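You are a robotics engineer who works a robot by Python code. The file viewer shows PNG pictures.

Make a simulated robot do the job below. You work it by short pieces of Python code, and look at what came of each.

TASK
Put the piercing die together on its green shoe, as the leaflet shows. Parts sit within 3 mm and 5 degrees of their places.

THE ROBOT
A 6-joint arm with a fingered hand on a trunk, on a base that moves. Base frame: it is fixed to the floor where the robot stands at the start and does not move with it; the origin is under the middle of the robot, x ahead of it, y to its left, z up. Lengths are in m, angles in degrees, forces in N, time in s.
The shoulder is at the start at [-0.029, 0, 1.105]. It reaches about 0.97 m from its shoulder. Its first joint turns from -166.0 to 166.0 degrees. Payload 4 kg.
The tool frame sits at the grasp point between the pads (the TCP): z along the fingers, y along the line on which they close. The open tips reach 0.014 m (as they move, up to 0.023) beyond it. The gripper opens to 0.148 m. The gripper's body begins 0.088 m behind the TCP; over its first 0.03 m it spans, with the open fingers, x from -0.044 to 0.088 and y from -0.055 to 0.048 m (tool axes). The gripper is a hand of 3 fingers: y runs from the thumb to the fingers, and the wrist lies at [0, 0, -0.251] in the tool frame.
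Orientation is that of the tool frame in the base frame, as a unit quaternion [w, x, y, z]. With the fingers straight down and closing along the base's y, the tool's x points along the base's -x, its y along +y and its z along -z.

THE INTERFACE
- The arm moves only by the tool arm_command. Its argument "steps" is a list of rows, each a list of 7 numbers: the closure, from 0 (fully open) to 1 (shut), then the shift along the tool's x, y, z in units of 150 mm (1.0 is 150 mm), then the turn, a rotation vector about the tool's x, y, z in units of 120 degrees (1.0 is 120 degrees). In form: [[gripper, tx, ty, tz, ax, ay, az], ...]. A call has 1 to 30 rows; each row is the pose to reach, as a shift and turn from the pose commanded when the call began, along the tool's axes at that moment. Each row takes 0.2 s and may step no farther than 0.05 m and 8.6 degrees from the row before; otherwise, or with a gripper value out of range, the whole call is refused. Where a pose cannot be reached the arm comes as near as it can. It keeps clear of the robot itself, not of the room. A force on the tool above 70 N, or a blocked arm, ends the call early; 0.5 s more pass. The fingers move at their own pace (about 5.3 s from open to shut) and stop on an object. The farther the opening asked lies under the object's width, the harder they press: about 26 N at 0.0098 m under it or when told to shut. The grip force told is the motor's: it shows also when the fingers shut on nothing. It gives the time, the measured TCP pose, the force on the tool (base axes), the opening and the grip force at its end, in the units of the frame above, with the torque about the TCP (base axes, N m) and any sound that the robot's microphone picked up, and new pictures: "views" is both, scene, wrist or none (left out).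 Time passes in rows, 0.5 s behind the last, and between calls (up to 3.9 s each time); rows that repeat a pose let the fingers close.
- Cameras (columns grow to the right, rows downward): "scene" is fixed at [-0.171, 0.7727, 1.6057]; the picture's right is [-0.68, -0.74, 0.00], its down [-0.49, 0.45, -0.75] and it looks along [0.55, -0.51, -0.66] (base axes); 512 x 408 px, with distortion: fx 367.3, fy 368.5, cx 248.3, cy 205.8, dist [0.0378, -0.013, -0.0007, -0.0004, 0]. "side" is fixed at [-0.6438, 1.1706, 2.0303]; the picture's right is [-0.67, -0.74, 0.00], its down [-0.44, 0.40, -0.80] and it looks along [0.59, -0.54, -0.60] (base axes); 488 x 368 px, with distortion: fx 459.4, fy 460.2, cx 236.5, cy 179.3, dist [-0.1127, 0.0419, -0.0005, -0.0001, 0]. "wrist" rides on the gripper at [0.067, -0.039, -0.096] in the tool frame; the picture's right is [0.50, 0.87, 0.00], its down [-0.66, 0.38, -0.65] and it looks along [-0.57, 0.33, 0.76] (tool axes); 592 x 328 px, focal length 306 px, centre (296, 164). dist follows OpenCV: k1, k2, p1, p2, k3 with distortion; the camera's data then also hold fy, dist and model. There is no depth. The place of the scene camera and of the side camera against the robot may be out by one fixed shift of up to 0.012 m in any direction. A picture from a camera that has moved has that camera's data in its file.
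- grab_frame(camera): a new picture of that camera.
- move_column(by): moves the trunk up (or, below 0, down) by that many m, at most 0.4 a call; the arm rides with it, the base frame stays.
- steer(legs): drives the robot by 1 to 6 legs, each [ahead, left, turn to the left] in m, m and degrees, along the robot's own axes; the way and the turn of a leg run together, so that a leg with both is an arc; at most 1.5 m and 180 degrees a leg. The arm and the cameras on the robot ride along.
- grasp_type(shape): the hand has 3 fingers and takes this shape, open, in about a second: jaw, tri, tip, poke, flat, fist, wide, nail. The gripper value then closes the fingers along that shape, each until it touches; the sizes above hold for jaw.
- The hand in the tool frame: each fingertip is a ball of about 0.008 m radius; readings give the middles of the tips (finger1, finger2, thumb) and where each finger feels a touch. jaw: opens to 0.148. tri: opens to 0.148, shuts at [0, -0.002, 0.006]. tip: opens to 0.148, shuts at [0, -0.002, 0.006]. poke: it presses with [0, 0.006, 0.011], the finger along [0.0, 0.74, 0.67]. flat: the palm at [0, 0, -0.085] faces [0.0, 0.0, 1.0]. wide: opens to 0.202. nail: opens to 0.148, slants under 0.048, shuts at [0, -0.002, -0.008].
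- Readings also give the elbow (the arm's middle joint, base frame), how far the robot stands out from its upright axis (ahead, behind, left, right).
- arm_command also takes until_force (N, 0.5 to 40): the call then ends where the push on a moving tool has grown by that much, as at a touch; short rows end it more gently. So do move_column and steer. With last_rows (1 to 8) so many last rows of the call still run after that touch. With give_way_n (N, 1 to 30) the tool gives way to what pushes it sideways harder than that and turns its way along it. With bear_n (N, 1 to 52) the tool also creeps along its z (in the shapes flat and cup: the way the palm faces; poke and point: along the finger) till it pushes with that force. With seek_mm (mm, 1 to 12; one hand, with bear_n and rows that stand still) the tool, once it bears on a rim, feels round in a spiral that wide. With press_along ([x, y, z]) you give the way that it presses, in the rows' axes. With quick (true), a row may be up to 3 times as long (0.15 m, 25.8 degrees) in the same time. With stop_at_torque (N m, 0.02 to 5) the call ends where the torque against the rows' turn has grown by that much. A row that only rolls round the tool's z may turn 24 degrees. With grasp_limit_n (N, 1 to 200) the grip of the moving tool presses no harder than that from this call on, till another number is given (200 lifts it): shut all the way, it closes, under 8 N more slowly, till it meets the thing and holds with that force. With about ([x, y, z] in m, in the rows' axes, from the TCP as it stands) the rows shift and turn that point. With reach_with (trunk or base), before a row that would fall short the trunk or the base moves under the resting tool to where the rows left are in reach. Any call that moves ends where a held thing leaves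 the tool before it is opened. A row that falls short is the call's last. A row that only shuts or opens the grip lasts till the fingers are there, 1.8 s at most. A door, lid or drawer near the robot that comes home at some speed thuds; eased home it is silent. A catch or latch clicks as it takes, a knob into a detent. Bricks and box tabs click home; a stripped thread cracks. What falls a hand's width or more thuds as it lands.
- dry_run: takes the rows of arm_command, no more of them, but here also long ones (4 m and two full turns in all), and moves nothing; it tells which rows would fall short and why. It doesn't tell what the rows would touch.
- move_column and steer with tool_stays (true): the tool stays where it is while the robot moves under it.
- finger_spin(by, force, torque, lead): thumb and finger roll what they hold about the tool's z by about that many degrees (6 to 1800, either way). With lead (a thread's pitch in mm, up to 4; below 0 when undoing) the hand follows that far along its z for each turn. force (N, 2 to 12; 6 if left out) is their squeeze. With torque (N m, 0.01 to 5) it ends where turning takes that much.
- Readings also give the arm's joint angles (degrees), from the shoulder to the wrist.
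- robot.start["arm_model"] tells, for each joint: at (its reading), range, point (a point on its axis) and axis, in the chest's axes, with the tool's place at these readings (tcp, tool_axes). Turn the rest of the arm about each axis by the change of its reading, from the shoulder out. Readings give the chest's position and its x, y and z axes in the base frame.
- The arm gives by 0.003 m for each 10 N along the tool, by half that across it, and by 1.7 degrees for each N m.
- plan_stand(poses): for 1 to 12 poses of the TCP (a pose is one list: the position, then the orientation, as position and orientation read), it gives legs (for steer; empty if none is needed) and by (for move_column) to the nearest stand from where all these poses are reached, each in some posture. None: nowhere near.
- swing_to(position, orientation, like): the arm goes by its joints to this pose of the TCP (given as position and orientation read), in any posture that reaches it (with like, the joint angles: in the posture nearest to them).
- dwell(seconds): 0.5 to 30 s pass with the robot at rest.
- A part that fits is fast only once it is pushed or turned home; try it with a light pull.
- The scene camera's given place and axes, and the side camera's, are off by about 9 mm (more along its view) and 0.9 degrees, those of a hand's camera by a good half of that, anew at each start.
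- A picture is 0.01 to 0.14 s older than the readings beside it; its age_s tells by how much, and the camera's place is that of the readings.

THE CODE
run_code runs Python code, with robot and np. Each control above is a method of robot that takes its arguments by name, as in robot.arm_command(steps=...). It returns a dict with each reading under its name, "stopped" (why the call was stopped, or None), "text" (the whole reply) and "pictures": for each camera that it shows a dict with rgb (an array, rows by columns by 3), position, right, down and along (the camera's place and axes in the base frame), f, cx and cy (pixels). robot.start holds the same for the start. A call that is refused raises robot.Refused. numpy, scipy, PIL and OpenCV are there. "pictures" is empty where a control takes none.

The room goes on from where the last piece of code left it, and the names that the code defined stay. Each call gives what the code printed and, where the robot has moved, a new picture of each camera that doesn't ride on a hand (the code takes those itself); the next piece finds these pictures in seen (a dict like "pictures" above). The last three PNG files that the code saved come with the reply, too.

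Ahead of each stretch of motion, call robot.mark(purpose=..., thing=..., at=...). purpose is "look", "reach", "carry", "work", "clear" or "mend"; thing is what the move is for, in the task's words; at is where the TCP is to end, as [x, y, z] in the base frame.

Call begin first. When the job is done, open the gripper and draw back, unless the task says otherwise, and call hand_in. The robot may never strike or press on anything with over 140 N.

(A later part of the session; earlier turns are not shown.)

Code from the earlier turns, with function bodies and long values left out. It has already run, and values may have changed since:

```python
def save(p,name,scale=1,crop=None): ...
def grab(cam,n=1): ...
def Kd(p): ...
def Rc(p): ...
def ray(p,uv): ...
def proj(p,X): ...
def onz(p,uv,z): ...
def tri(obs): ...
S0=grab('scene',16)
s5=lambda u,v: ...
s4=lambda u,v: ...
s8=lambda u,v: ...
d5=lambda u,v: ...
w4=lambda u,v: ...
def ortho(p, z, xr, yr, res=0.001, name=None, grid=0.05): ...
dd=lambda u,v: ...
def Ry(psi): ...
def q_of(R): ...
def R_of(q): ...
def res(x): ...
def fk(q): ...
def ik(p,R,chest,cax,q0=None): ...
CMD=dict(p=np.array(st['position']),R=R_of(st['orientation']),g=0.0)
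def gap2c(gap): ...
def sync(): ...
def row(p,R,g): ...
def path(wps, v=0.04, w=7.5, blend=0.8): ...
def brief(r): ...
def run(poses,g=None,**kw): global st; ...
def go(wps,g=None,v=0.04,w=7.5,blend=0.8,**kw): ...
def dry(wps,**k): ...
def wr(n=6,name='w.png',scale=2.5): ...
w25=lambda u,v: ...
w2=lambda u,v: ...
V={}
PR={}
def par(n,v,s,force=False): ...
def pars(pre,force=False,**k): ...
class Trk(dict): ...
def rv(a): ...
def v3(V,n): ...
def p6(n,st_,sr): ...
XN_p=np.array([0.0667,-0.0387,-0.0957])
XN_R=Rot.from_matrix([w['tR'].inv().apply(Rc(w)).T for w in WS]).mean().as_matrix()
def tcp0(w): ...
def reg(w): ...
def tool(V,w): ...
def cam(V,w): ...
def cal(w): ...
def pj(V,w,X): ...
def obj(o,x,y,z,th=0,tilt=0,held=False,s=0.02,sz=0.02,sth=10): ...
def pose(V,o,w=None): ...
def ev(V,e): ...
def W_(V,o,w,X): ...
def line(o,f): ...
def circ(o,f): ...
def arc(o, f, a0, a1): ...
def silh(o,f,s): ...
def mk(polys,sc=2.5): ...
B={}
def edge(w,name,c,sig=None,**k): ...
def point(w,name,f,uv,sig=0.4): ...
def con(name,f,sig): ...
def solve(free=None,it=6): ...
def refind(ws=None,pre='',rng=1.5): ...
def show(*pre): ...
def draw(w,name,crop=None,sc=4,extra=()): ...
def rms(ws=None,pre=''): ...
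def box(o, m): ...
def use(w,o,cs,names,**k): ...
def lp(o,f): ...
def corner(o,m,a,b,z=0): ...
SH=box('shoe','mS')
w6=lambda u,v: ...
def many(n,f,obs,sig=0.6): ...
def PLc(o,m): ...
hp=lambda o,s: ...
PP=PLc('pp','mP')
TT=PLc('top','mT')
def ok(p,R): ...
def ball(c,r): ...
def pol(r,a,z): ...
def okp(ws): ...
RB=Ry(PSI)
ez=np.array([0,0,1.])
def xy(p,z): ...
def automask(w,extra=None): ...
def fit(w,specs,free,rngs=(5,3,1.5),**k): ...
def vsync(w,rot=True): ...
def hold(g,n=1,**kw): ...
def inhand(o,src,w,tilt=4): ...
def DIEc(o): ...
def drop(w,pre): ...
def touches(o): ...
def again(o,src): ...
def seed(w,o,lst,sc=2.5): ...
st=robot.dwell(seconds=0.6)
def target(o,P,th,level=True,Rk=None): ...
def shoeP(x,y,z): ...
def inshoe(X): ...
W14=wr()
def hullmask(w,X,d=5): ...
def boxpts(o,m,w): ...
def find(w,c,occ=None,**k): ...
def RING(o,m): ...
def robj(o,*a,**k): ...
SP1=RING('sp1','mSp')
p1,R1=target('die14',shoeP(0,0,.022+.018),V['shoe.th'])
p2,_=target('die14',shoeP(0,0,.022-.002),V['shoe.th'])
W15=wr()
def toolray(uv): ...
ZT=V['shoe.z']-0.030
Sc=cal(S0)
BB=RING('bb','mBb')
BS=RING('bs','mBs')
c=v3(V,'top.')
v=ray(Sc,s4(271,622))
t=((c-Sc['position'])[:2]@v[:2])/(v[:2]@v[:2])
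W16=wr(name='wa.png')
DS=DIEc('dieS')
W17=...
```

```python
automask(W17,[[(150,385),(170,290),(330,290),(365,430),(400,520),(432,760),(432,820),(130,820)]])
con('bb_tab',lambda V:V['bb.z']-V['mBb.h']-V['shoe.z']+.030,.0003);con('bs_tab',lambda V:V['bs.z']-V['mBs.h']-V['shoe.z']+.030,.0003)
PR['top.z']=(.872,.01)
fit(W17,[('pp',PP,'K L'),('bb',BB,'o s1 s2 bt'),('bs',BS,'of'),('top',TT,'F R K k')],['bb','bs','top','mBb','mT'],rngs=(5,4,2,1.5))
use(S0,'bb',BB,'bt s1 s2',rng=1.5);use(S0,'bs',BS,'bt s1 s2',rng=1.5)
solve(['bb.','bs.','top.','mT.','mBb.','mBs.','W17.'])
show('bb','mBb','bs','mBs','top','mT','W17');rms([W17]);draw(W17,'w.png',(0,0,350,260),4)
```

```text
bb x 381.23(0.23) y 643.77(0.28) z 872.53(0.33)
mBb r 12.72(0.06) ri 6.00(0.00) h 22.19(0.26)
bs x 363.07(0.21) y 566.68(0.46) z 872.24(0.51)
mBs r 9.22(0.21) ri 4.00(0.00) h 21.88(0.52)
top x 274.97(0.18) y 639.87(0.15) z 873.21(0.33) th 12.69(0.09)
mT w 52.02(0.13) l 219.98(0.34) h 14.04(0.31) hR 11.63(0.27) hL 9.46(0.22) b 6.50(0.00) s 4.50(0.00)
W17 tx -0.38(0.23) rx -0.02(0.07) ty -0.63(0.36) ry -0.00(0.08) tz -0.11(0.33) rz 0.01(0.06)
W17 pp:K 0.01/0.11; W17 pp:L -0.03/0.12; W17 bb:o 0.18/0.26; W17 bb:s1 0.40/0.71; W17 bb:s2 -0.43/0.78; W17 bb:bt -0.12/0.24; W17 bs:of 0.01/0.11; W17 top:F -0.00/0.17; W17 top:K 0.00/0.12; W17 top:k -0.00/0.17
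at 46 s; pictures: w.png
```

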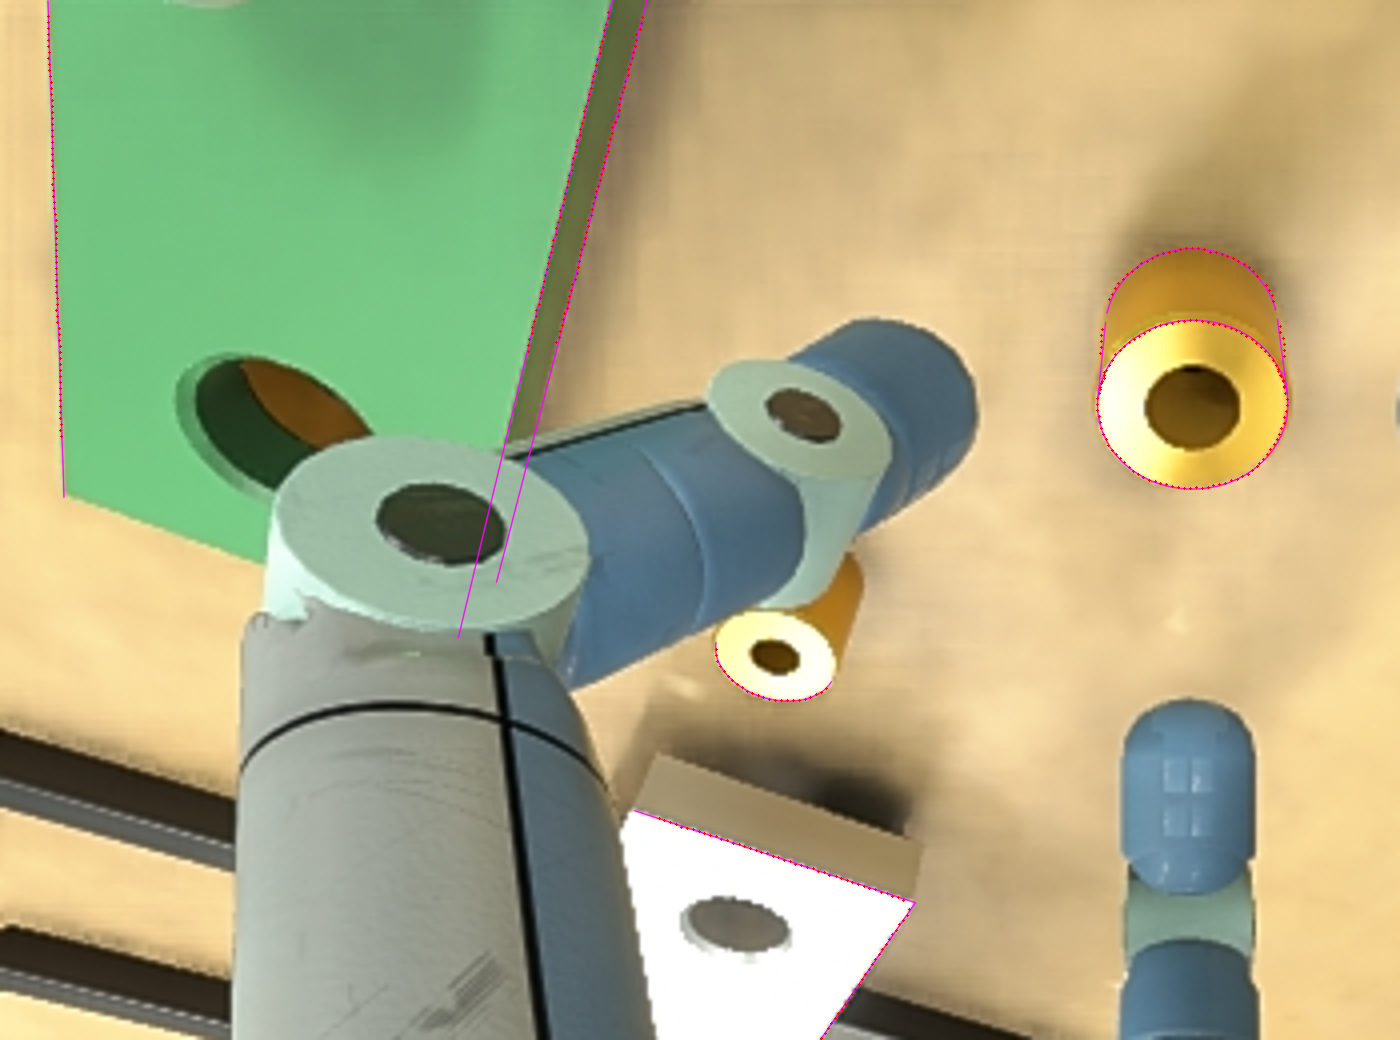

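```python
vsync(W17);pb=v3(V,'bb.')
robot.mark(purpose='reach',thing='large die button',at=list(pb))
go([(pb,RB)],g=gap2c(.042),v=0.014,blend=.6)
hold(1.0,grasp_limit_n=10)
W18=wr();automask(W18)
def rinhand(o,src,w):
    inhand(o,src,w);par(o+'.th',0,0,True)
rinhand('bb18','bb',W18);C=RING('bb18','mBb');V['mBb.ri']=.0066
use(W17,'bb',BB,'i');solve(['mBb.ri'])
fit(W18,[('pp',PP,'K L'),('top',TT,'F K k')],[]);fit(W18,[('bb18',C,'o i bt')],['bb18']);show('bb18');touches('bb18')
```

```text
vsync mm [-0.1  0.2 -1.5] deg [ 0.07 -0.14  0.16]
t 47.6 p [0.3812, 0.6433, 0.8724] yaw,ry,rx [-77.82  -0.14   0.18] F [-0.8, -0.5, -0.3] T [-0.01, 0.0, -0.02] gap 0.0408 grip 0.1 
  tips [[0.0245, 0.0143, 0.0057], [-0.025, 0.0138, 0.0062], [0.0, -0.0289, 0.0065]] q [-31.9, 48.4, 0.0, 68.2, -5.6, 56.0, 57.5] | p-cmd mm [-0.  -0.5 -0.1]
  >> joints allow a turn about the tool's z of: [110.0, -230.0]
t 49.1 p [0.3812, 0.6433, 0.8724] yaw,ry,rx [-77.82  -0.14   0.18] F [0.0, -0.1, -0.4] T [0.0, 0.0, 0.01] gap 0.0207 grip 6.9 
  tips [[0.0157, 0.0087, 0.0062], [-0.0164, 0.0102, 0.0061], [-0.0005, -0.0183, 0.0056]] q [-31.9, 48.3, 0.0, 68.3, -5.6, 56.0, 57.5] | p-cmd mm [-0.  -0.5 -0.1]
  >> mean force: [-0.16, 0.19, 0.27]
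  >> touch: [[0.0109, 0.0076, 0.0064], [-0.0126, 0.0071, 0.0058], [0.0, -0.0117, 0.0062]]
  >> joints allow a turn about the tool's z of: [110.0, -230.0]
W 18 cam in tool [ 0.0657 -0.0368 -0.0953] [-0.5665  0.3284  0.7559]
bb18 x 0.89(0.13) y -0.37(0.22) z -0.75(0.35) rx -0.33(0.33) ry -0.21(0.39)
touch in part frame mm [[6.7, 11.3, -5.6], [6.2, -12.2, -5.1], [-12.6, 0.4, -5.4]]
at 49 s; pictures: scene, side, w.png
```

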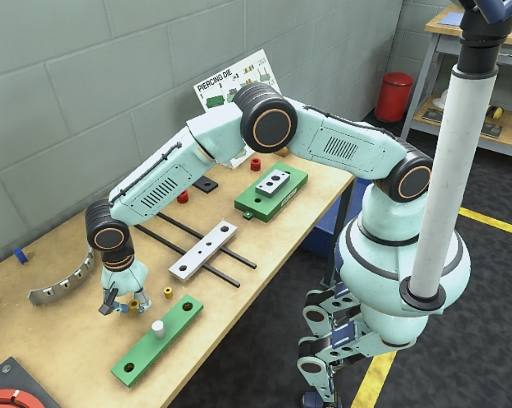

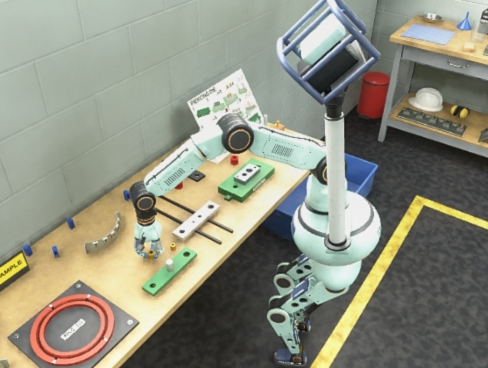

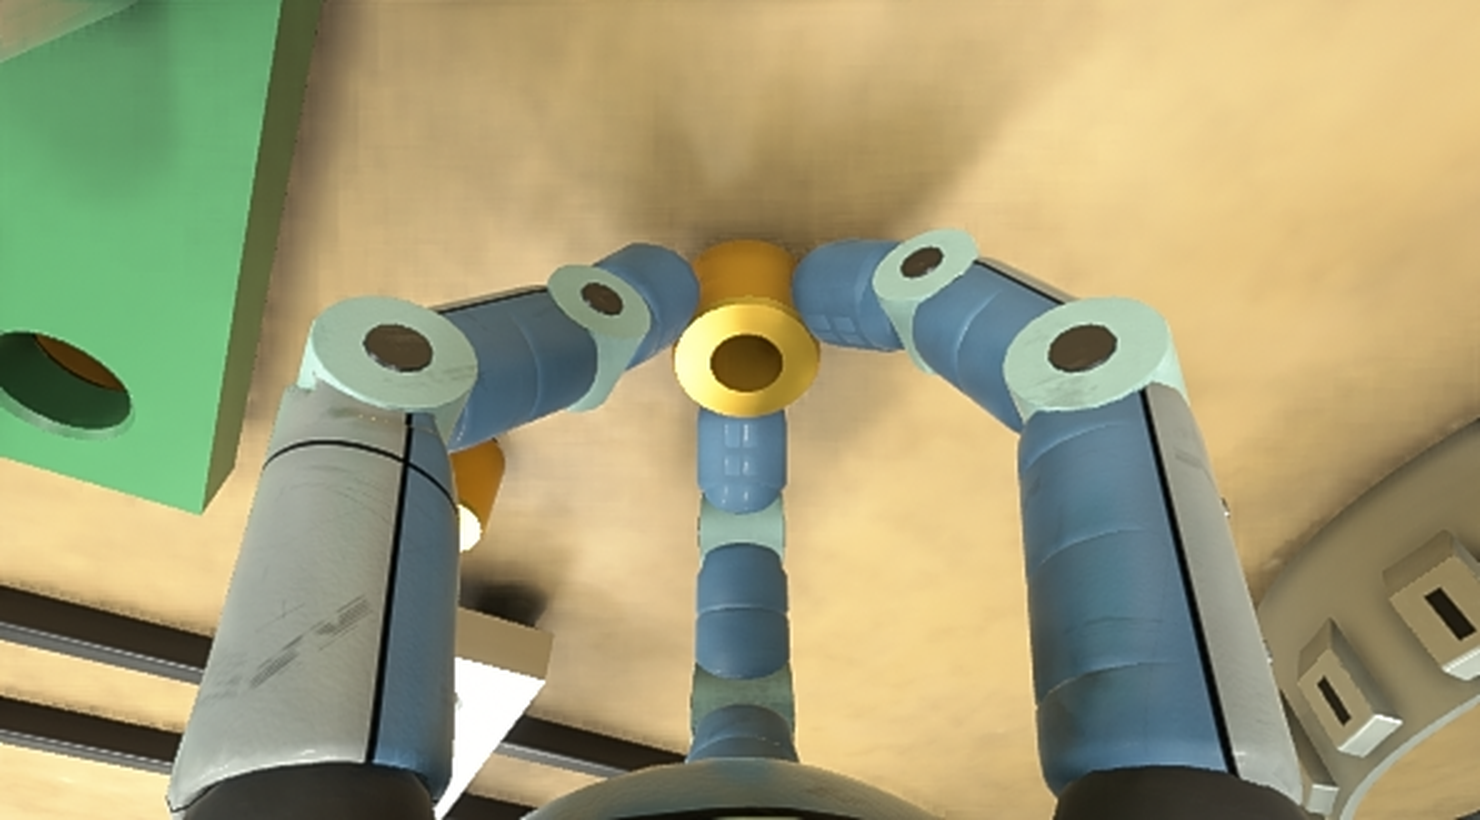

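```python
def pocket(n,z=0): return W_(V,'dieS',None,np.array([0,V['mD.%sy'%n],0]))[0]+z*ez
_automask=automask
def automask(w,extra=None):
    _automask(w,extra)
    # knuckles and outer shells, by how far each finger is closed
    for i,s in ((2,1),(0,-1)):
        r=np.hypot(*w['tips'][i][:2]);u=np.interp(r,[.008,.018,.035,.045,.062,.082],[480,395,275,212,150,190]);v=np.interp(r,[.008,.018,.035],[372,352,330])
        q=np.array([(u-100,v),(u-70,v-55),(u+30,v-60),(u+95,v),(u+90,v+90),(470,760),(440,820),(120,820),(u-140,470)]);q[:,0]=740+s*(q[:,0]-740);w['mask']=w['mask']|mk([q])
def cylpts(o,m,w,dr=0): return np.vstack([circ(o,lambda V,z=z:(0,0,-z*V[m+'.h'],V[m+'.r']+dr))(V,w,np.linspace(0,1,24)) for z in (0,1)])
p1,R1=target('bb18',pocket('b',.032),0,Rk=RB);p0=CMD['p'].copy()
robot.mark(purpose='carry',thing='large die button',at=list(pocket('b',.016)))
wp=[(xy(p0,.93),RB),(xy(p1+.1*(p0-p1),.955),RB),(p1,RB)];print(okp(wp));go(wp,blend=.7)
W19=wr();automask(W19)
again('bb19','bb18');C=RING('bb19','mBb');fit(W19,[('bb19',C,'o i bt')],['bb19'],rngs=(6,3,1.5))
oc=hullmask(W19,cylpts('bb19','mBb',W19));od=oc|hullmask(W19,boxpts('dieS','mD',W19))
for r in (4,2):
    use(W19,'dieS',DS,'F K L s dL',rng=r,occ=oc);use(W19,'shoe',SH,'F K R hR',rng=r,occ=od);use(W19,'sp1',SP1,'of i s1 s2 bt',rng=r);solve(['W19.'])
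show('bb19','W19');rms([W19]);touches('bb19');print(inshoe(W_(V,'bb19',W19,np.array([0,0,-.022]))),inshoe(pocket('b')));draw(W19,'w.png',(130,0,460,260),4)
```

```text
every row is in reach
t 53.1 p [0.4714, 0.0899, 0.9354] yaw,ry,rx [-77.66   0.18   0.14] F [-0.9, -0.4, -0.7] T [0.04, 0.02, -0.02] gap 0.0219 grip 10.0 
  tips [[0.0157, 0.0089, 0.0055], [-0.0164, 0.0102, 0.0061], [-0.0005, -0.0183, 0.0056]] q [31.2, 7.2, 0.0, 133.0, 8.6, 32.8, -15.4] | p-cmd mm [-3.6  0.5  0.1]
  >> touch: [[0.0111, 0.0083, 0.0064], [-0.012, 0.007, 0.0064], [-0.0001, -0.0123, 0.0065]]
  >> joints allow a turn about the tool's z of: [180.0, -150.0]
W 19 cam in tool [ 0.0649 -0.0368 -0.0961] [-0.5659  0.3253  0.7575]
bb19 x 0.88(0.13) y -0.43(0.22) z -0.52(0.36) rx -0.15(0.34) ry 0.42(0.40)
W19 tx 0.49(0.04) rx 0.13(0.04) ty -0.40(0.07) ry -0.02(0.03) tz -0.50(0.09) rz 0.08(0.03)
W19 bb19:o 0.02/0.44; W19 bb19:i -0.12/0.16; W19 bb19:bt -0.00/0.18; W19 dieS:F 0.02/0.22; W19 dieS:K 0.03/0.22; W19 dieS:s -0.04/0.94; W19 dieS:dL -0.05/0.86; W19 shoe:F 0.02/0.22; W19 shoe:K 0.02/0.18; W19 shoe:R -0.17/0.25; W19 shoe:hR 0.10/0.31; W19 sp1:of -0.15/0.18; W19 sp1:i -0.11/0.14; W19 sp1:s1 -0.10/0.19; W19 sp1:bt 0.00/0.17
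touch in part frame mm [[7.5, 11.5, -5.8], [6.2, -11.6, -5.9], [-13.1, 0.3, -6.1]]
[[ -2.23 -15.9   32.11]] [  0.11 -15.8   22.15]
at 53 s; pictures: scene, side, w.png
```

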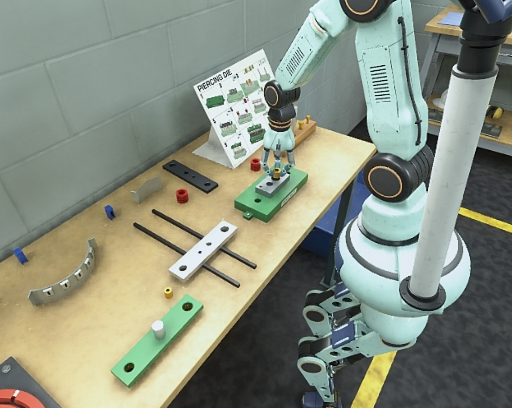

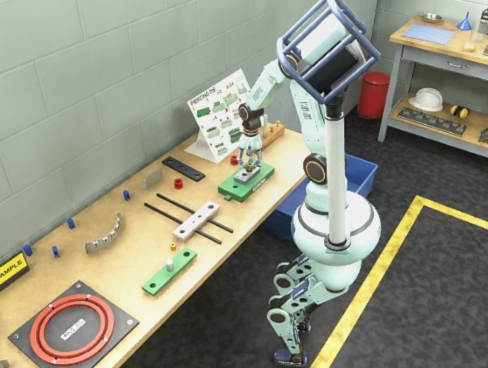

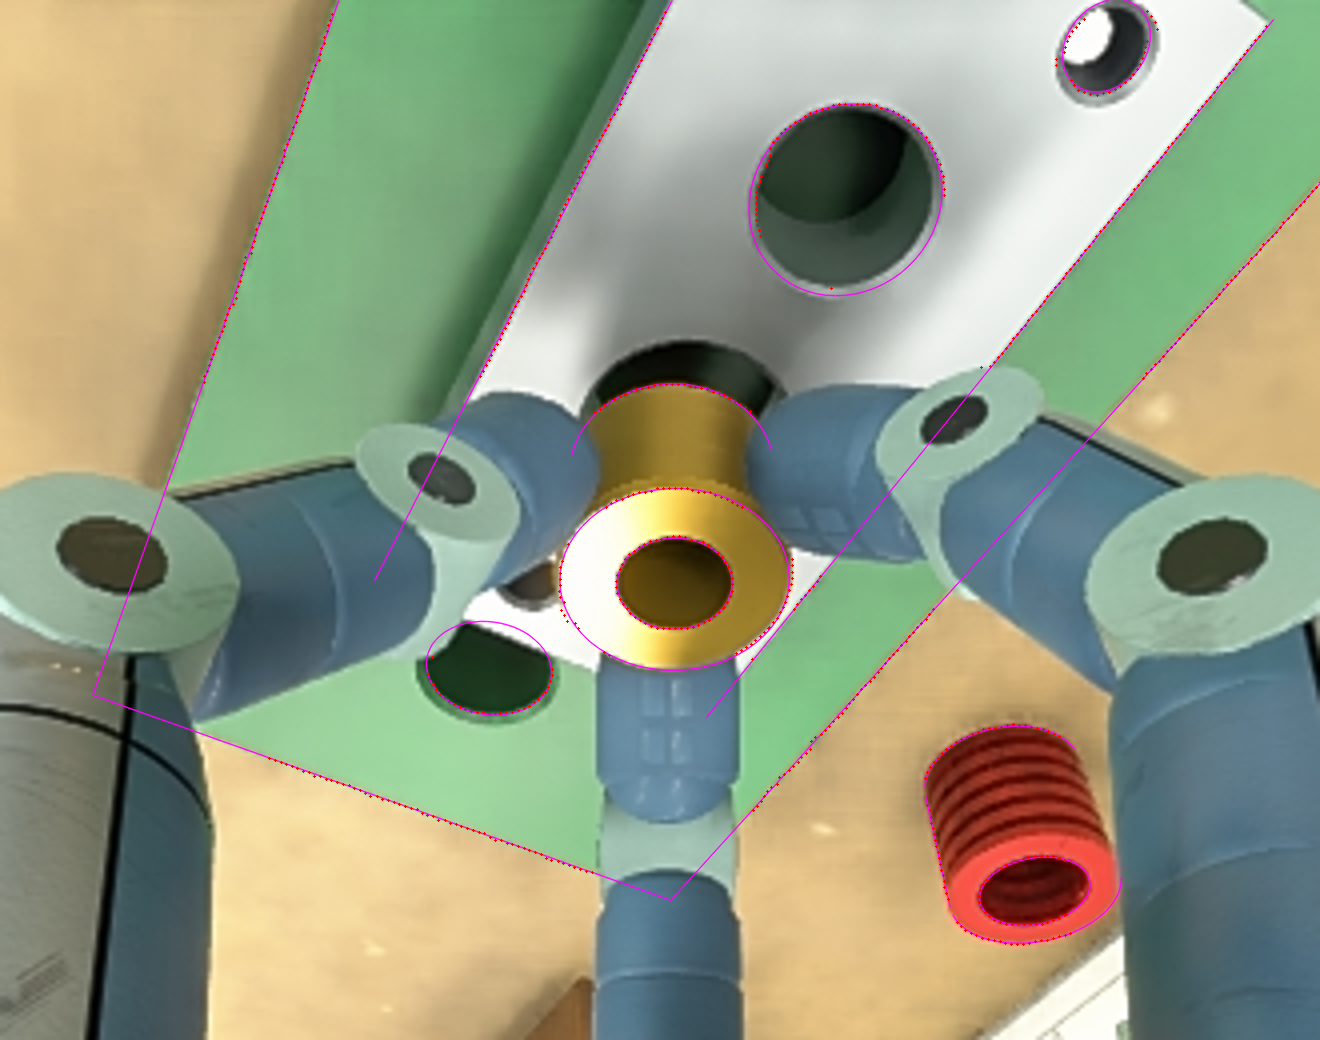

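```python
def locate(w,oc,die='F K L s',shoe='F K R hR',sp=True,more=()):
    od=oc|hullmask(w,boxpts('dieS','mD',w))
    for r in (4,2):
        if die: use(w,'dieS',DS,die,rng=r,occ=oc)
        use(w,'shoe',SH,shoe,rng=r,occ=od)
        if sp: use(w,'sp1',SP1,'of i s1 s2 bt',rng=r,occ=oc)
        for o,cs,n,m in more: use(w,o,cs,n,rng=r,occ=m)
        solve([w['id']+'.'])
vsync(W19);p1,_=target('bb19',pocket('b',.0235),0,Rk=RB)
go([(p1,RB)],v=.006,blend=.4)
W20=wr();automask(W20)
again('bb20','bb19');C=RING('bb20','mBb');fit(W20,[('bb20',C,'o i bt')],['bb20'],rngs=(3,1.5))
locate(W20,hullmask(W20,cylpts('bb20','mBb',W20)));print(inshoe(W_(V,'bb20',W20,np.array([0,0,-.022]))),inshoe(pocket('b')));draw(W20,'w.png',(130,0,460,260),4)
```

```text
vsync mm [-2.1 -0.6 -0.3] deg [ 0.33  0.18 -0.26]
t 53.9 p [0.4752, 0.0894, 0.9268] yaw,ry,rx [-77.25  -0.2   -0.3 ] F [0.3, -0.2, -0.3] T [0.01, 0.02, -0.01] gap 0.0219 grip 9.7 
  tips [[0.0157, 0.0089, 0.0055], [-0.0164, 0.0102, 0.0061], [-0.0005, -0.0183, 0.0056]] q [30.6, 8.4, 0.0, 133.3, 7.9, 30.9, -14.9] | p-cmd mm [ 0.2 -0.1  0.2]
  >> touch: [[0.0114, 0.0078, 0.0064], [-0.0118, 0.0067, 0.0053], [0.0004, -0.0119, 0.0067]]
  >> joints allow a turn about the tool's z of: [180.0, -150.0]
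W 20 cam in tool [ 0.0675 -0.0383 -0.096 ] [-0.5664  0.3284  0.7559]
[[  0.18 -15.34  23.94]] [  0.11 -15.8   22.15]
at 54 s; pictures: scene, side, w.png
```

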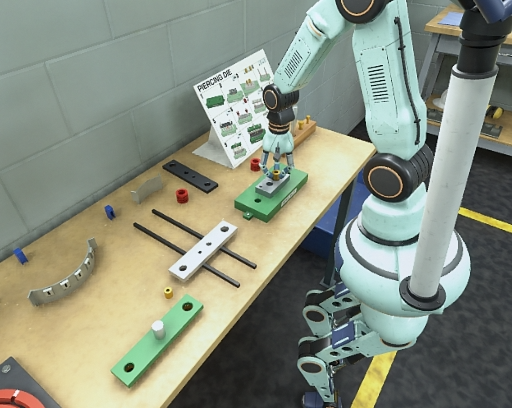

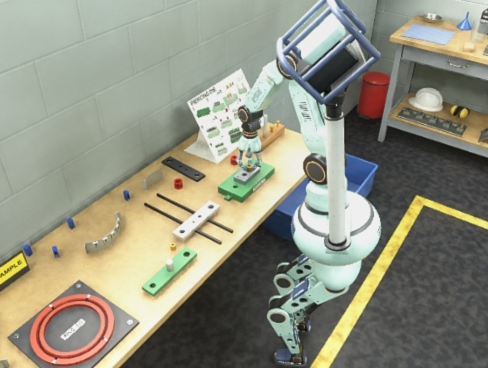

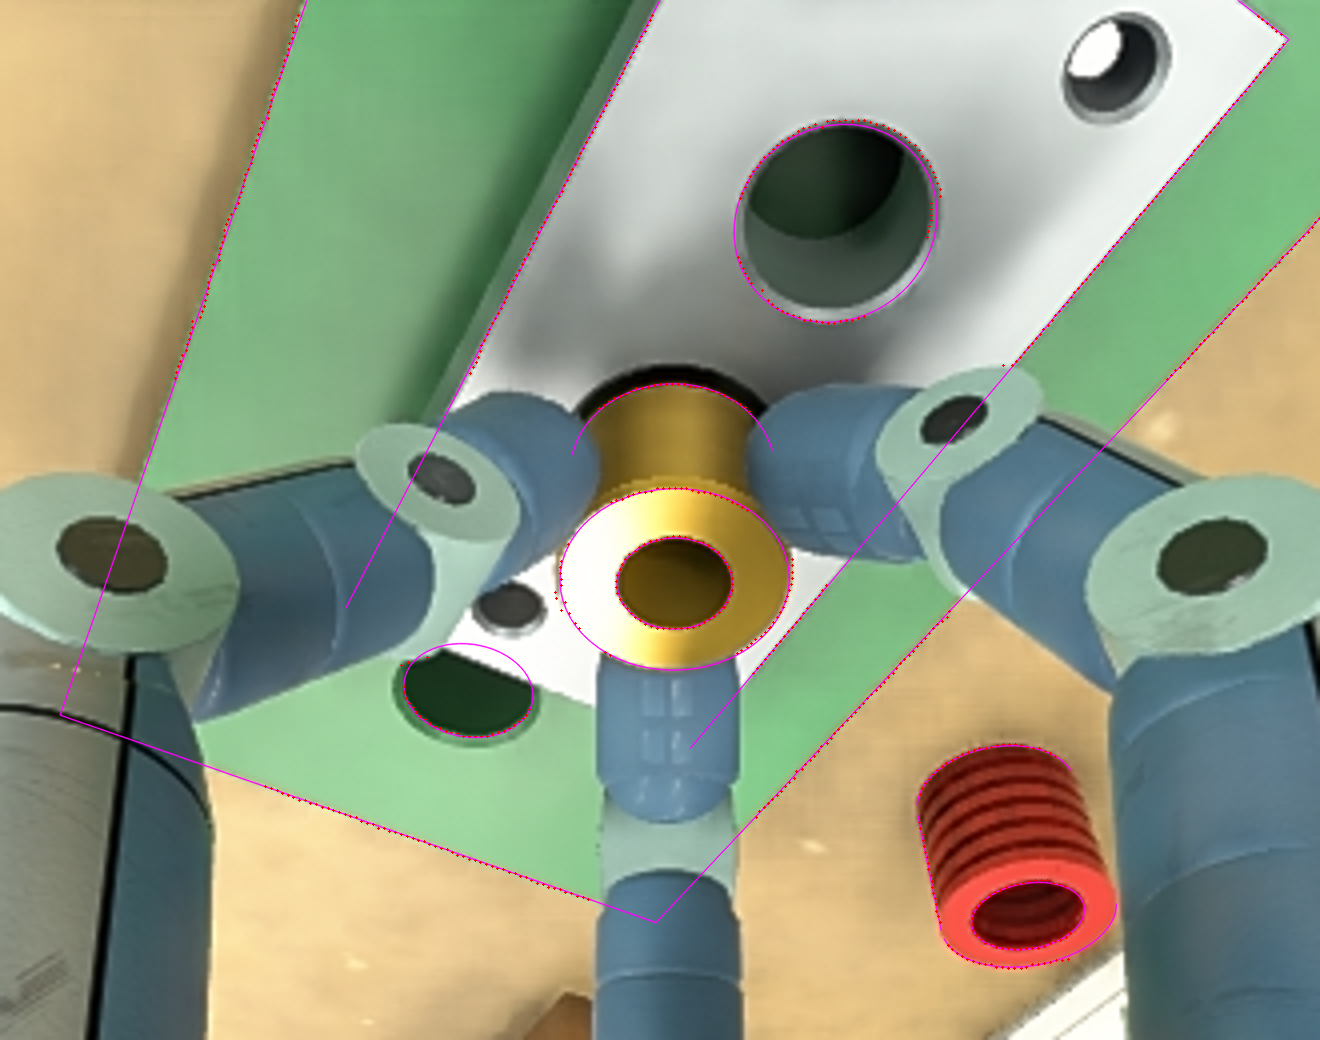

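```python
vsync(W20,False);p1,_=target('bb20',pocket('b',.0125),0,Rk=RB)
go([(xy(p1,CMD['p'][2]-.001),RB),(p1,RB)],v=.004,blend=.4,until_force=3)
if st['position'][2]<0.9195:
    robot.mark(purpose='clear',thing='large die button',at=list(xy(CMD['p'],.95)))
    hold(gap2c(.038))
W21=wr();automask(W21)
```

```text
vsync mm [-0.   0.7  0.4] deg [-0.31 -0.19  0.12]
t 55.0 p [0.4755, 0.0899, 0.9232] yaw,ry,rx [-77.25  -0.2   -0.3 ] F [-0.3, 0.1, -0.5] T [0.01, 0.01, -0.01] gap 0.0216 grip 10.2 
  tips [[0.0157, 0.0089, 0.0055], [-0.0165, 0.01, 0.0051], [-0.0005, -0.0183, 0.0056]] q [30.5, 8.9, 0.0, 133.4, 8.0, 30.2, -15.0] | p-cmd mm [0.6 0.4 7.6]
  >> touch: [[0.0111, 0.0073, 0.0061], [-0.0118, 0.0076, 0.0051], [-0.0002, -0.0121, 0.0064]]
  >> joints allow a turn about the tool's z of: [180.0, -150.0]
  >> stopped in row 3: the force on the tool changed by as much as was asked; the commanded pose now lies on the row's line, as far along as the tool got
  stopped: stopped in row 3: the force on the tool changed by as much as was asked; the commanded pose now lies on the row's line, as far along as the tool got
W 21 cam in tool [ 0.0658 -0.0382 -0.0948] [-0.5665  0.3281  0.7559]
at 55 s; pictures: scene, side, w.png
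```

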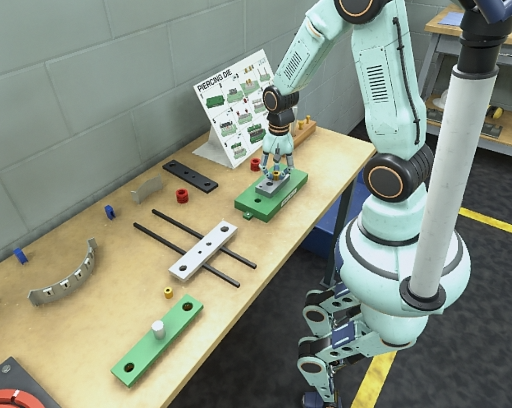

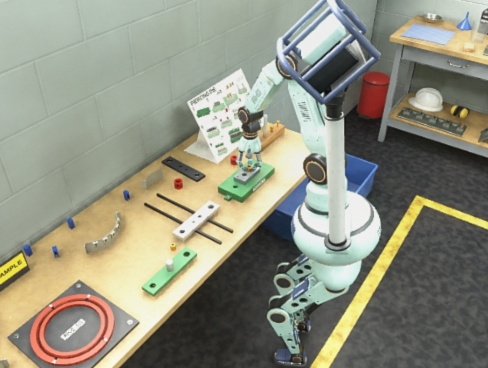

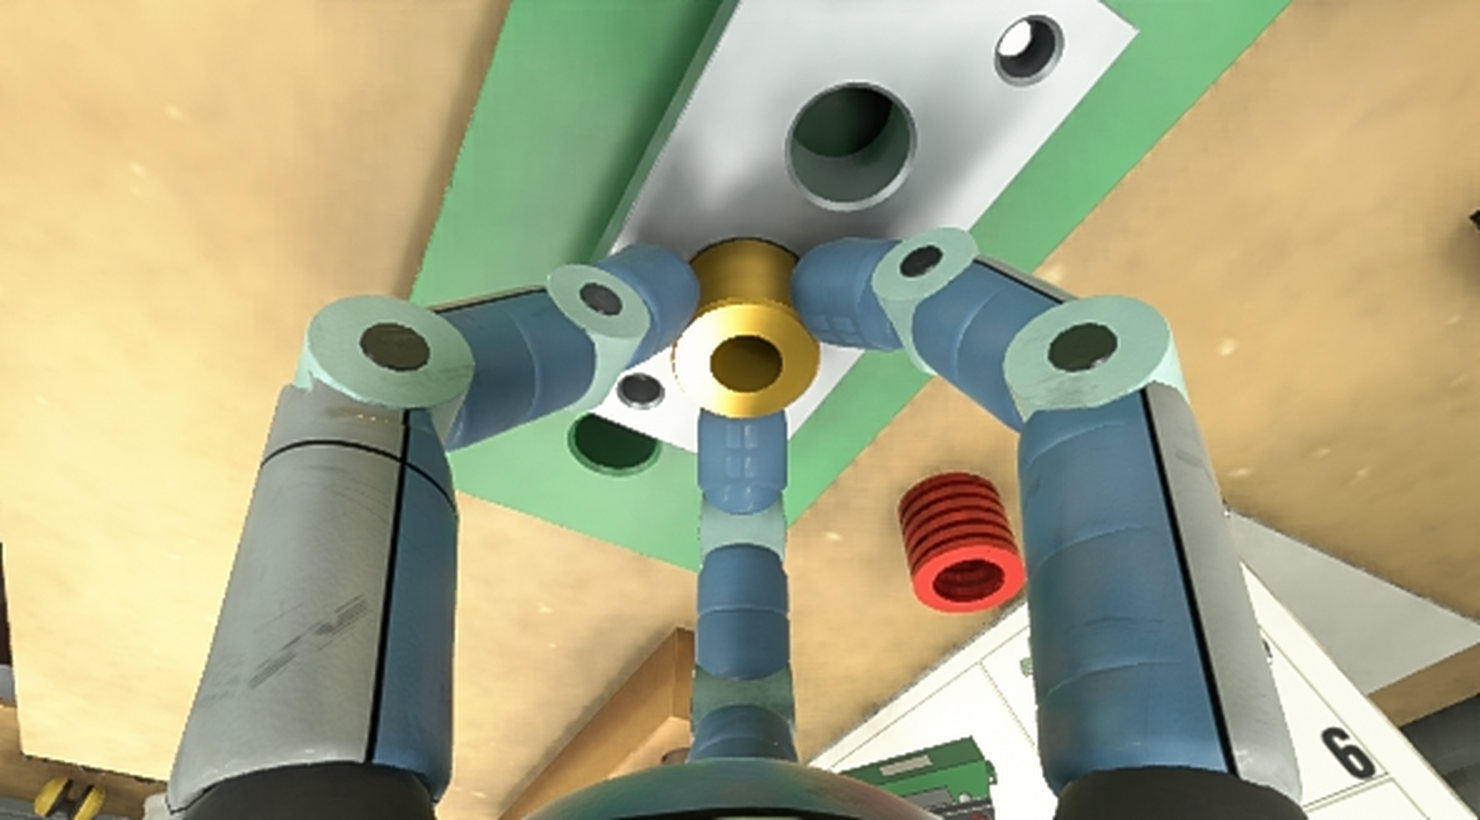

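```python
again('bb21','bb20');C=RING('bb21','mBb');fit(W21,[('bb21',C,'o i')],['bb21'],rngs=(3,1.5))
locate(W21,hullmask(W21,cylpts('bb20','mBb',W21)));print(inshoe(W_(V,'bb20',W21,np.array([0,0,-.022]))),inshoe(pocket('b')));show('bb21')
vsync(W21,False);CMD['R']=RB;p1,_=target('bb20',pocket('b',.0135),0,Rk=RB)
go([(p1,RB)],v=.004,blend=.3,until_force=7)
if st['position'][2]<0.9195:
    robot.mark(purpose='clear',thing='large die button',at=list(xy(CMD['p'],.95)))
    hold(gap2c(.038))
W22=wr();automask(W22)
```

```text
[[  0.29 -15.3   20.22]] [  0.11 -15.8   22.15]
bb21 x 0.72(0.29) y -0.19(0.49) z -0.38(0.72) rx 0.32(0.91) ry 0.22(0.92)
vsync mm [-0.5  0.3 -0. ] deg [-0.03 -0.11  0.06]
t 56.4 p [0.4748, 0.0891, 0.9191] yaw,ry,rx [-77.25  -0.27  -0.21] F [-1.0, 0.7, -1.0] T [0.0, 0.04, -0.02] gap 0.0222 grip 10.1 
  tips [[0.0156, 0.01, 0.0052], [-0.0165, 0.01, 0.0051], [0.0002, -0.0175, 0.0055]] q [30.6, 9.5, 0.0, 133.6, 8.3, 29.5, -15.4] | p-cmd mm [-0.1 -0.4  2.5]
  >> touch: [[0.0116, 0.0085, 0.0056], [-0.0126, 0.0078, 0.005], [0.0006, -0.0124, 0.0056]]
  >> joints allow a turn about the tool's z of: [190.0, -150.0]
  >> stopped in row 3: the force on the tool changed by as much as was asked; the commanded pose now lies on the row's line, as far along as the tool got
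  stopped: stopped in row 3: the force on the tool changed by as much as was asked; the commanded pose now lies on the row's line, as far along as the tool got
t 57.6 p [0.475, 0.0888, 0.9192] yaw,ry,rx [-77.25  -0.27  -0.21] F [0.5, 0.8, 0.2] T [-0.01, -0.03, -0.04] gap 0.0398 grip 0.1 
  tips [[0.0249, 0.0141, 0.0062], [-0.0225, 0.0143, 0.0061], [-0.0004, -0.0276, 0.0059]] q [30.6, 9.5, 0.0, 133.6, 8.2, 29.5, -15.4] | p-cmd mm [ 0.2 -0.3  0.1]
  >> mean force: [-0.31, 0.33, 0.37]
  >> touch: [[0.026, 0.0098, 0.0144], -, -]
  >> joints allow a turn about the tool's z of: [190.0, -150.0]
W 22 cam in tool [ 0.0664 -0.0375 -0.0956] [-0.5678  0.3278  0.755 ]
at 58 s; pictures: scene, side, w.png
```

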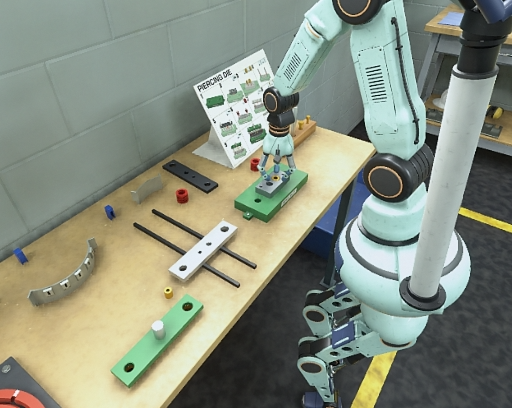

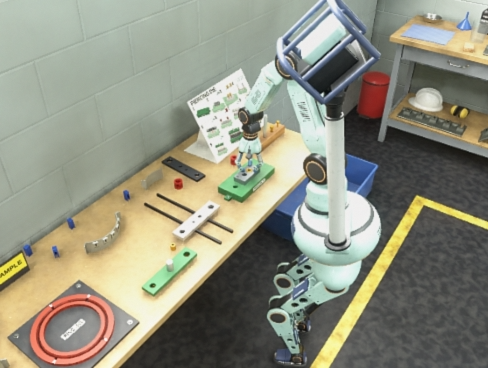

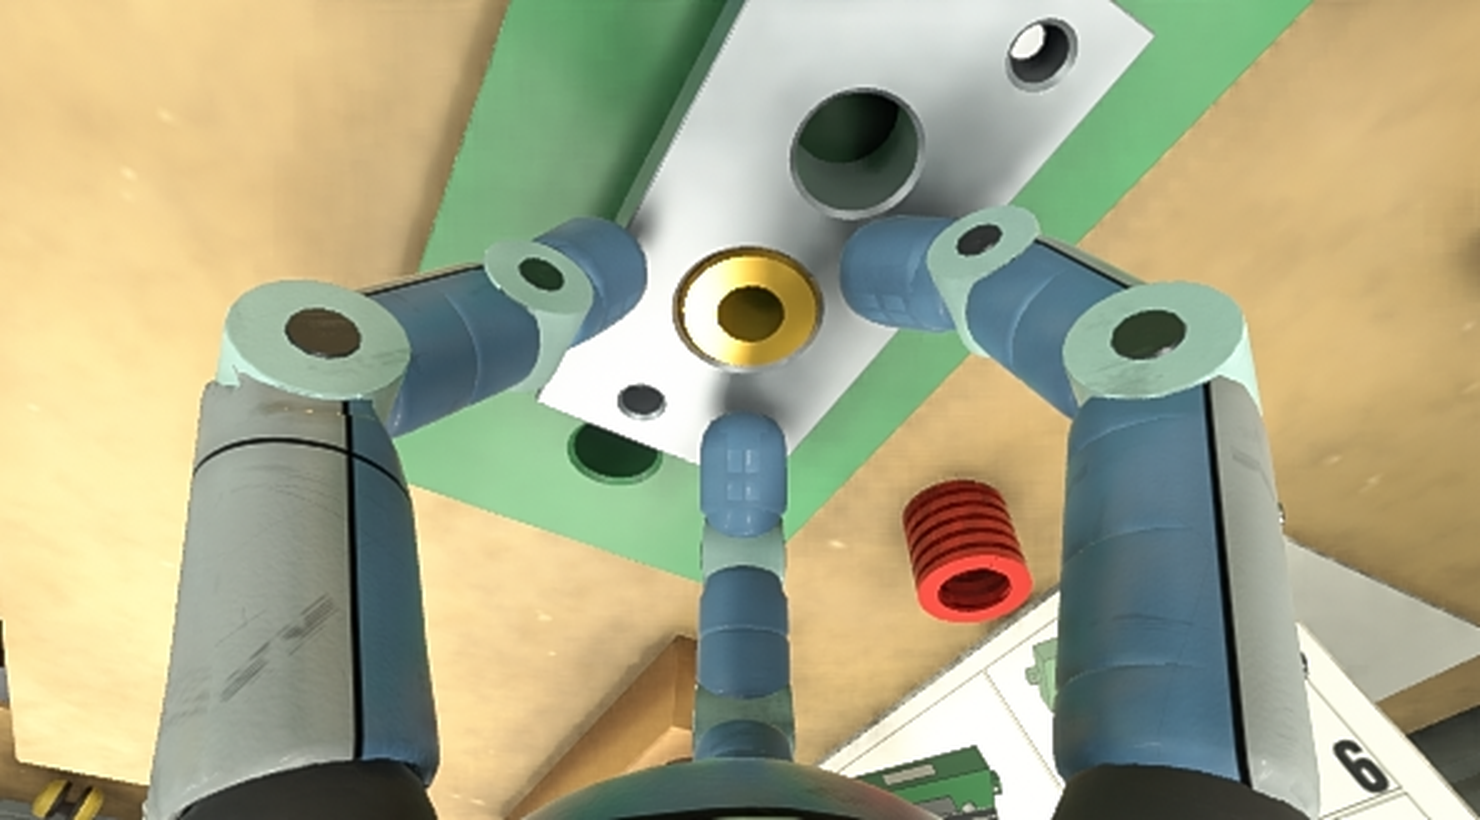

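```python
Z0=np.zeros((328,592),np.uint8);locate(W22,Z0,die='F K L R s b');print(tool(V,W22)[0],tool(V,W22)[0][2]-V['dieS.z'])
robj('bbS',*pocket('b'),s=.002,sz=.003);C=RING('bbS','mBb');fit(W22,[('bbS',C,'i o')],['bbS'],rngs=(2,1));print('button',inshoe(v3(V,'bbS.')))
vsync(W22,False);CMD['R']=RB;pb=v3(V,'bs.');p0=CMD['p'].copy()
robot.mark(purpose='reach',thing='small die button',at=list(pb))
wp=[(xy(p0,.95),RB),(xy(pb+.12*(p0-pb),.935),RB),(xy(pb,.9),RB)];print(okp(wp));go(wp,g=gap2c(.034),blend=.7)
W23=wr();automask(W23)
fit(W23,[('pp',PP,'F K L l'),('top',TT,'K k R')],[]);fit(W23,[('bs',BS,'o i bt')],['bs','mBs']);show('bs','mBs','W23');rms([W23]);draw(W23,'w.png',None,2.5)
```

```text
[0.4748 0.0894 0.9191] 0.016473102249574767
button [  0.52 -15.26  22.75]
vsync mm [-0.   0.3  0. ] deg [-0.12 -0.04 -0.01]
every row is in reach
t 61.1 p [0.3626, 0.5649, 0.898] yaw,ry,rx [-77.25  -0.29  -0.38] F [-0.4, -0.8, 0.0] T [0.02, 0.01, -0.04] gap 0.033 grip 0.1 
  tips [[0.0221, 0.0126, 0.0059], [-0.0205, 0.0115, 0.0066], [0.0, -0.0242, 0.0064]] q [-30.9, 35.2, 0.0, 90.0, -6.6, 47.8, 57.3] | p-cmd mm [-0.5 -1.8 -2. ]
  >> joints allow a turn about the tool's z of: [110.0, -230.0]
W 23 cam in tool [ 0.0672 -0.0379 -0.0944] [-0.5676  0.3285  0.7551]
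bs x 362.92(0.11) y 565.92(0.16) z 871.88(0.25)
mBs r 9.14(0.07) ri 3.92(0.06) h 22.00(0.22)
W23 tx 0.03(0.05) rx 0.11(0.07) ty 0.31(0.16) ry 0.17(0.06) tz -0.19(0.23) rz 0.17(0.04)
W23 pp:F 0.22/0.29; W23 pp:K -0.20/0.26; W23 pp:L 0.02/0.14; W23 pp:l -0.22/0.25; W23 top:K -0.28/0.45; W23 top:k 0.11/0.34; W23 top:R 0.18/0.21; W23 bs:o 0.11/0.34; W23 bs:i 0.03/0.14; W23 bs:bt -0.26/0.39
at 61 s; pictures: scene, side, w.png
```

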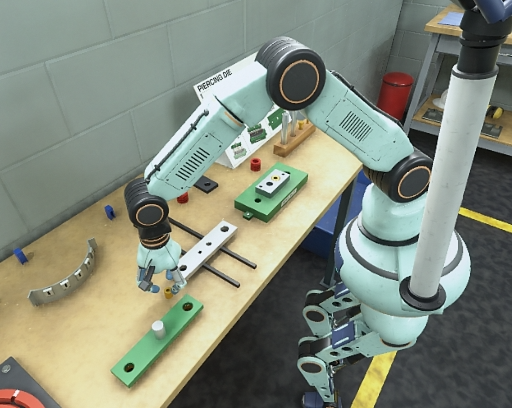

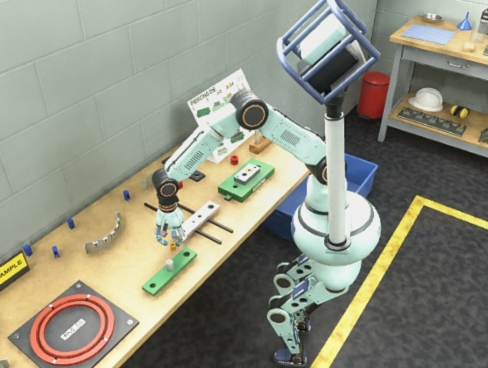

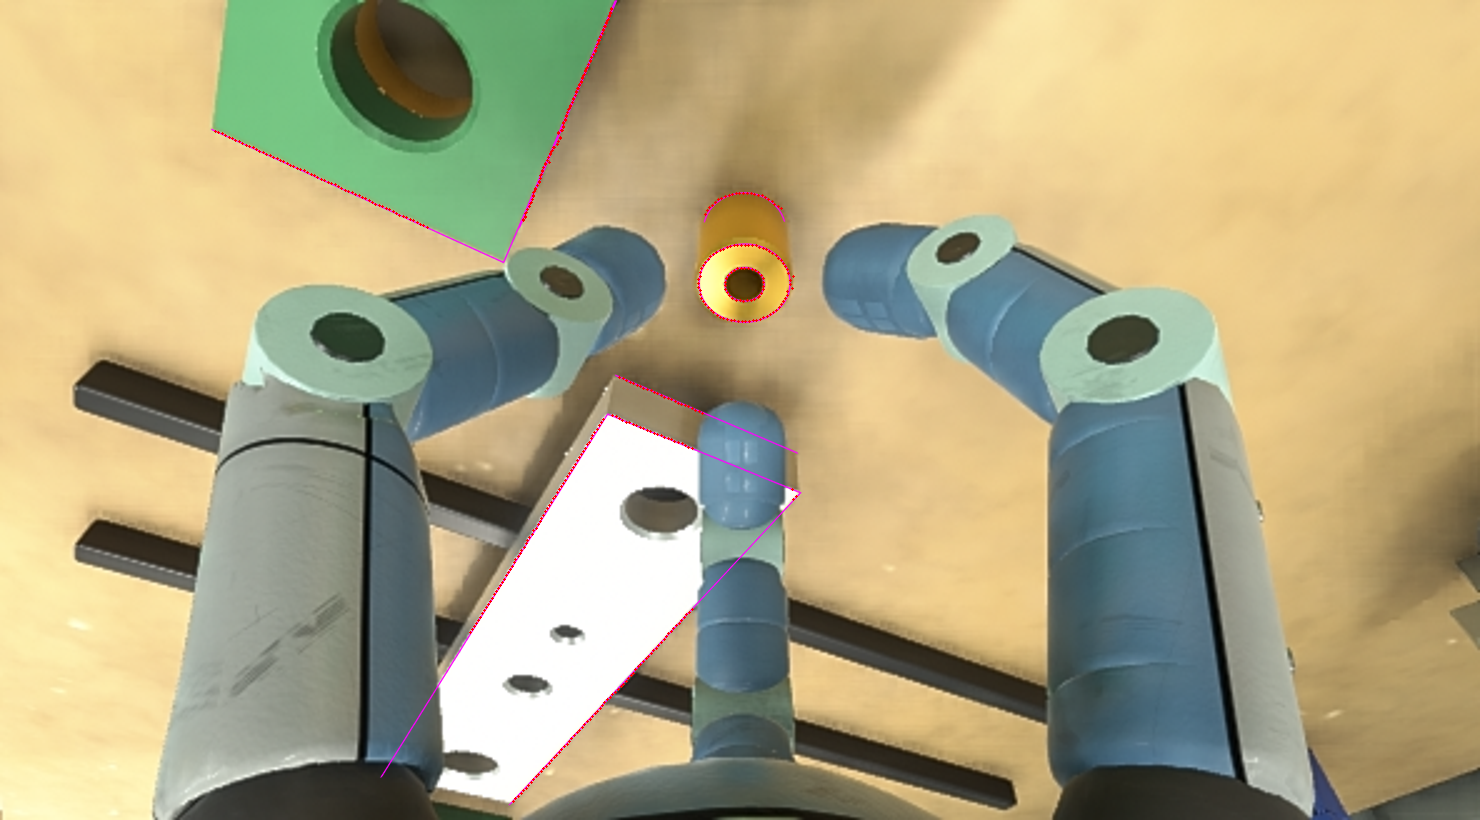

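```python
del B[(0,'rail_touch')]
con('die_touch',lambda V:tool(V,W22)[0][2]-V['dieS.z']-0.0146,0.0005)
def relax():
    for k in PR:
        o,s=k.split('.')
        if s in('x','y','z') and PR[k][1]>0: PR[k]=(V[k],0.05)
relax();solve(it=4);show('he','shoe','dieS','bs','pp','top','strip','sp1')
vsync(W23);pb=v3(V,'bs.')+.001*ez
go([(pb,RB)],v=0.012,blend=.6)
hold(1.0,grasp_limit_n=9)
W24=wr();automask(W24)
rinhand('bs24','bs',W24);C=RING('bs24','mBs');fit(W24,[('bs24',C,'o i bt')],['bs24']);show('bs24');touches('bs24')
```

```text
he tx 4.40(0.49) rx -0.11(0.04) ty -3.17(0.37) ry -0.16(0.03) tz -13.17(0.52) rz 0.14(0.05)
shoe x 472.26(0.33) y 104.47(0.40) z 882.04(0.55) th 12.64(0.05)
dieS x 472.39(0.35) y 104.44(0.43) z 904.35(0.52) th 12.73(0.07) rx 0.25(0.08) ry 0.02(0.14)
bs x 362.92(0.43) y 565.78(0.55) z 873.75(0.60)
pp x 411.66(0.39) y 418.91(0.48) z 876.43(0.56) th 12.65(0.05)
top x 274.95(0.47) y 640.09(0.62) z 875.21(0.62) th 12.72(0.07)
strip x 724.52(0.52) y 250.57(0.52) z 862.38(0.65) th 98.04(0.12)
sp1 x 612.21(0.37) y 49.34(0.39) z 882.58(0.57)
vsync mm [ 0.1 -1.1 -2.5] deg [-0.36 -0.27  0.22]
t 62.2 p [0.3642, 0.5658, 0.8751] yaw,ry,rx [-77.66   0.16  -0.02] F [-0.1, 1.0, -0.4] T [0.0, 0.01, 0.01] gap 0.033 grip 0.0 
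  tips [[0.0221, 0.0126, 0.0059], [-0.0205, 0.0115, 0.0066], [0.0, -0.0242, 0.0064]] q [-30.4, 37.4, 0.0, 90.2, -6.0, 45.2, 57.1] | p-cmd mm [1.3 0.  0.3]
  >> joints allow a turn about the tool's z of: [110.0, -230.0]
t 63.7 p [0.3646, 0.5665, 0.8736] yaw,ry,rx [-77.66   0.16  -0.02] F [-0.5, 0.4, 0.1] T [0.0, 0.03, 0.0] gap 0.0152 grip 6.1 
  tips [[0.0124, 0.0082, 0.006], [-0.0143, 0.0083, 0.0056], [-0.0003, -0.0147, 0.006]] q [-30.4, 37.4, 0.0, 90.2, -6.1, 45.1, 57.1] | p-cmd mm [ 1.7  0.7 -1.2]
  >> mean force: [-0.06, 0.29, 0.26]
  >> touch: [[0.0077, 0.0053, 0.0062], [-0.0093, 0.006, 0.0063], [0.0001, -0.009, 0.0058]]
  >> joints allow a turn about the tool's z of: [110.0, -230.0]
W 24 cam in tool [ 0.0663 -0.0384 -0.0962] [-0.5667  0.3274  0.7561]
bs24 x -0.02(0.18) y -0.44(0.30) z -1.17(0.48) rx -0.07(0.37) ry -0.11(0.42)
touch in part frame mm [[5.3, 8.1, -5.0], [6.0, -8.9, -5.1], [-9.0, 0.5, -4.6]]
at 64 s; pictures: scene, side, w.png
```

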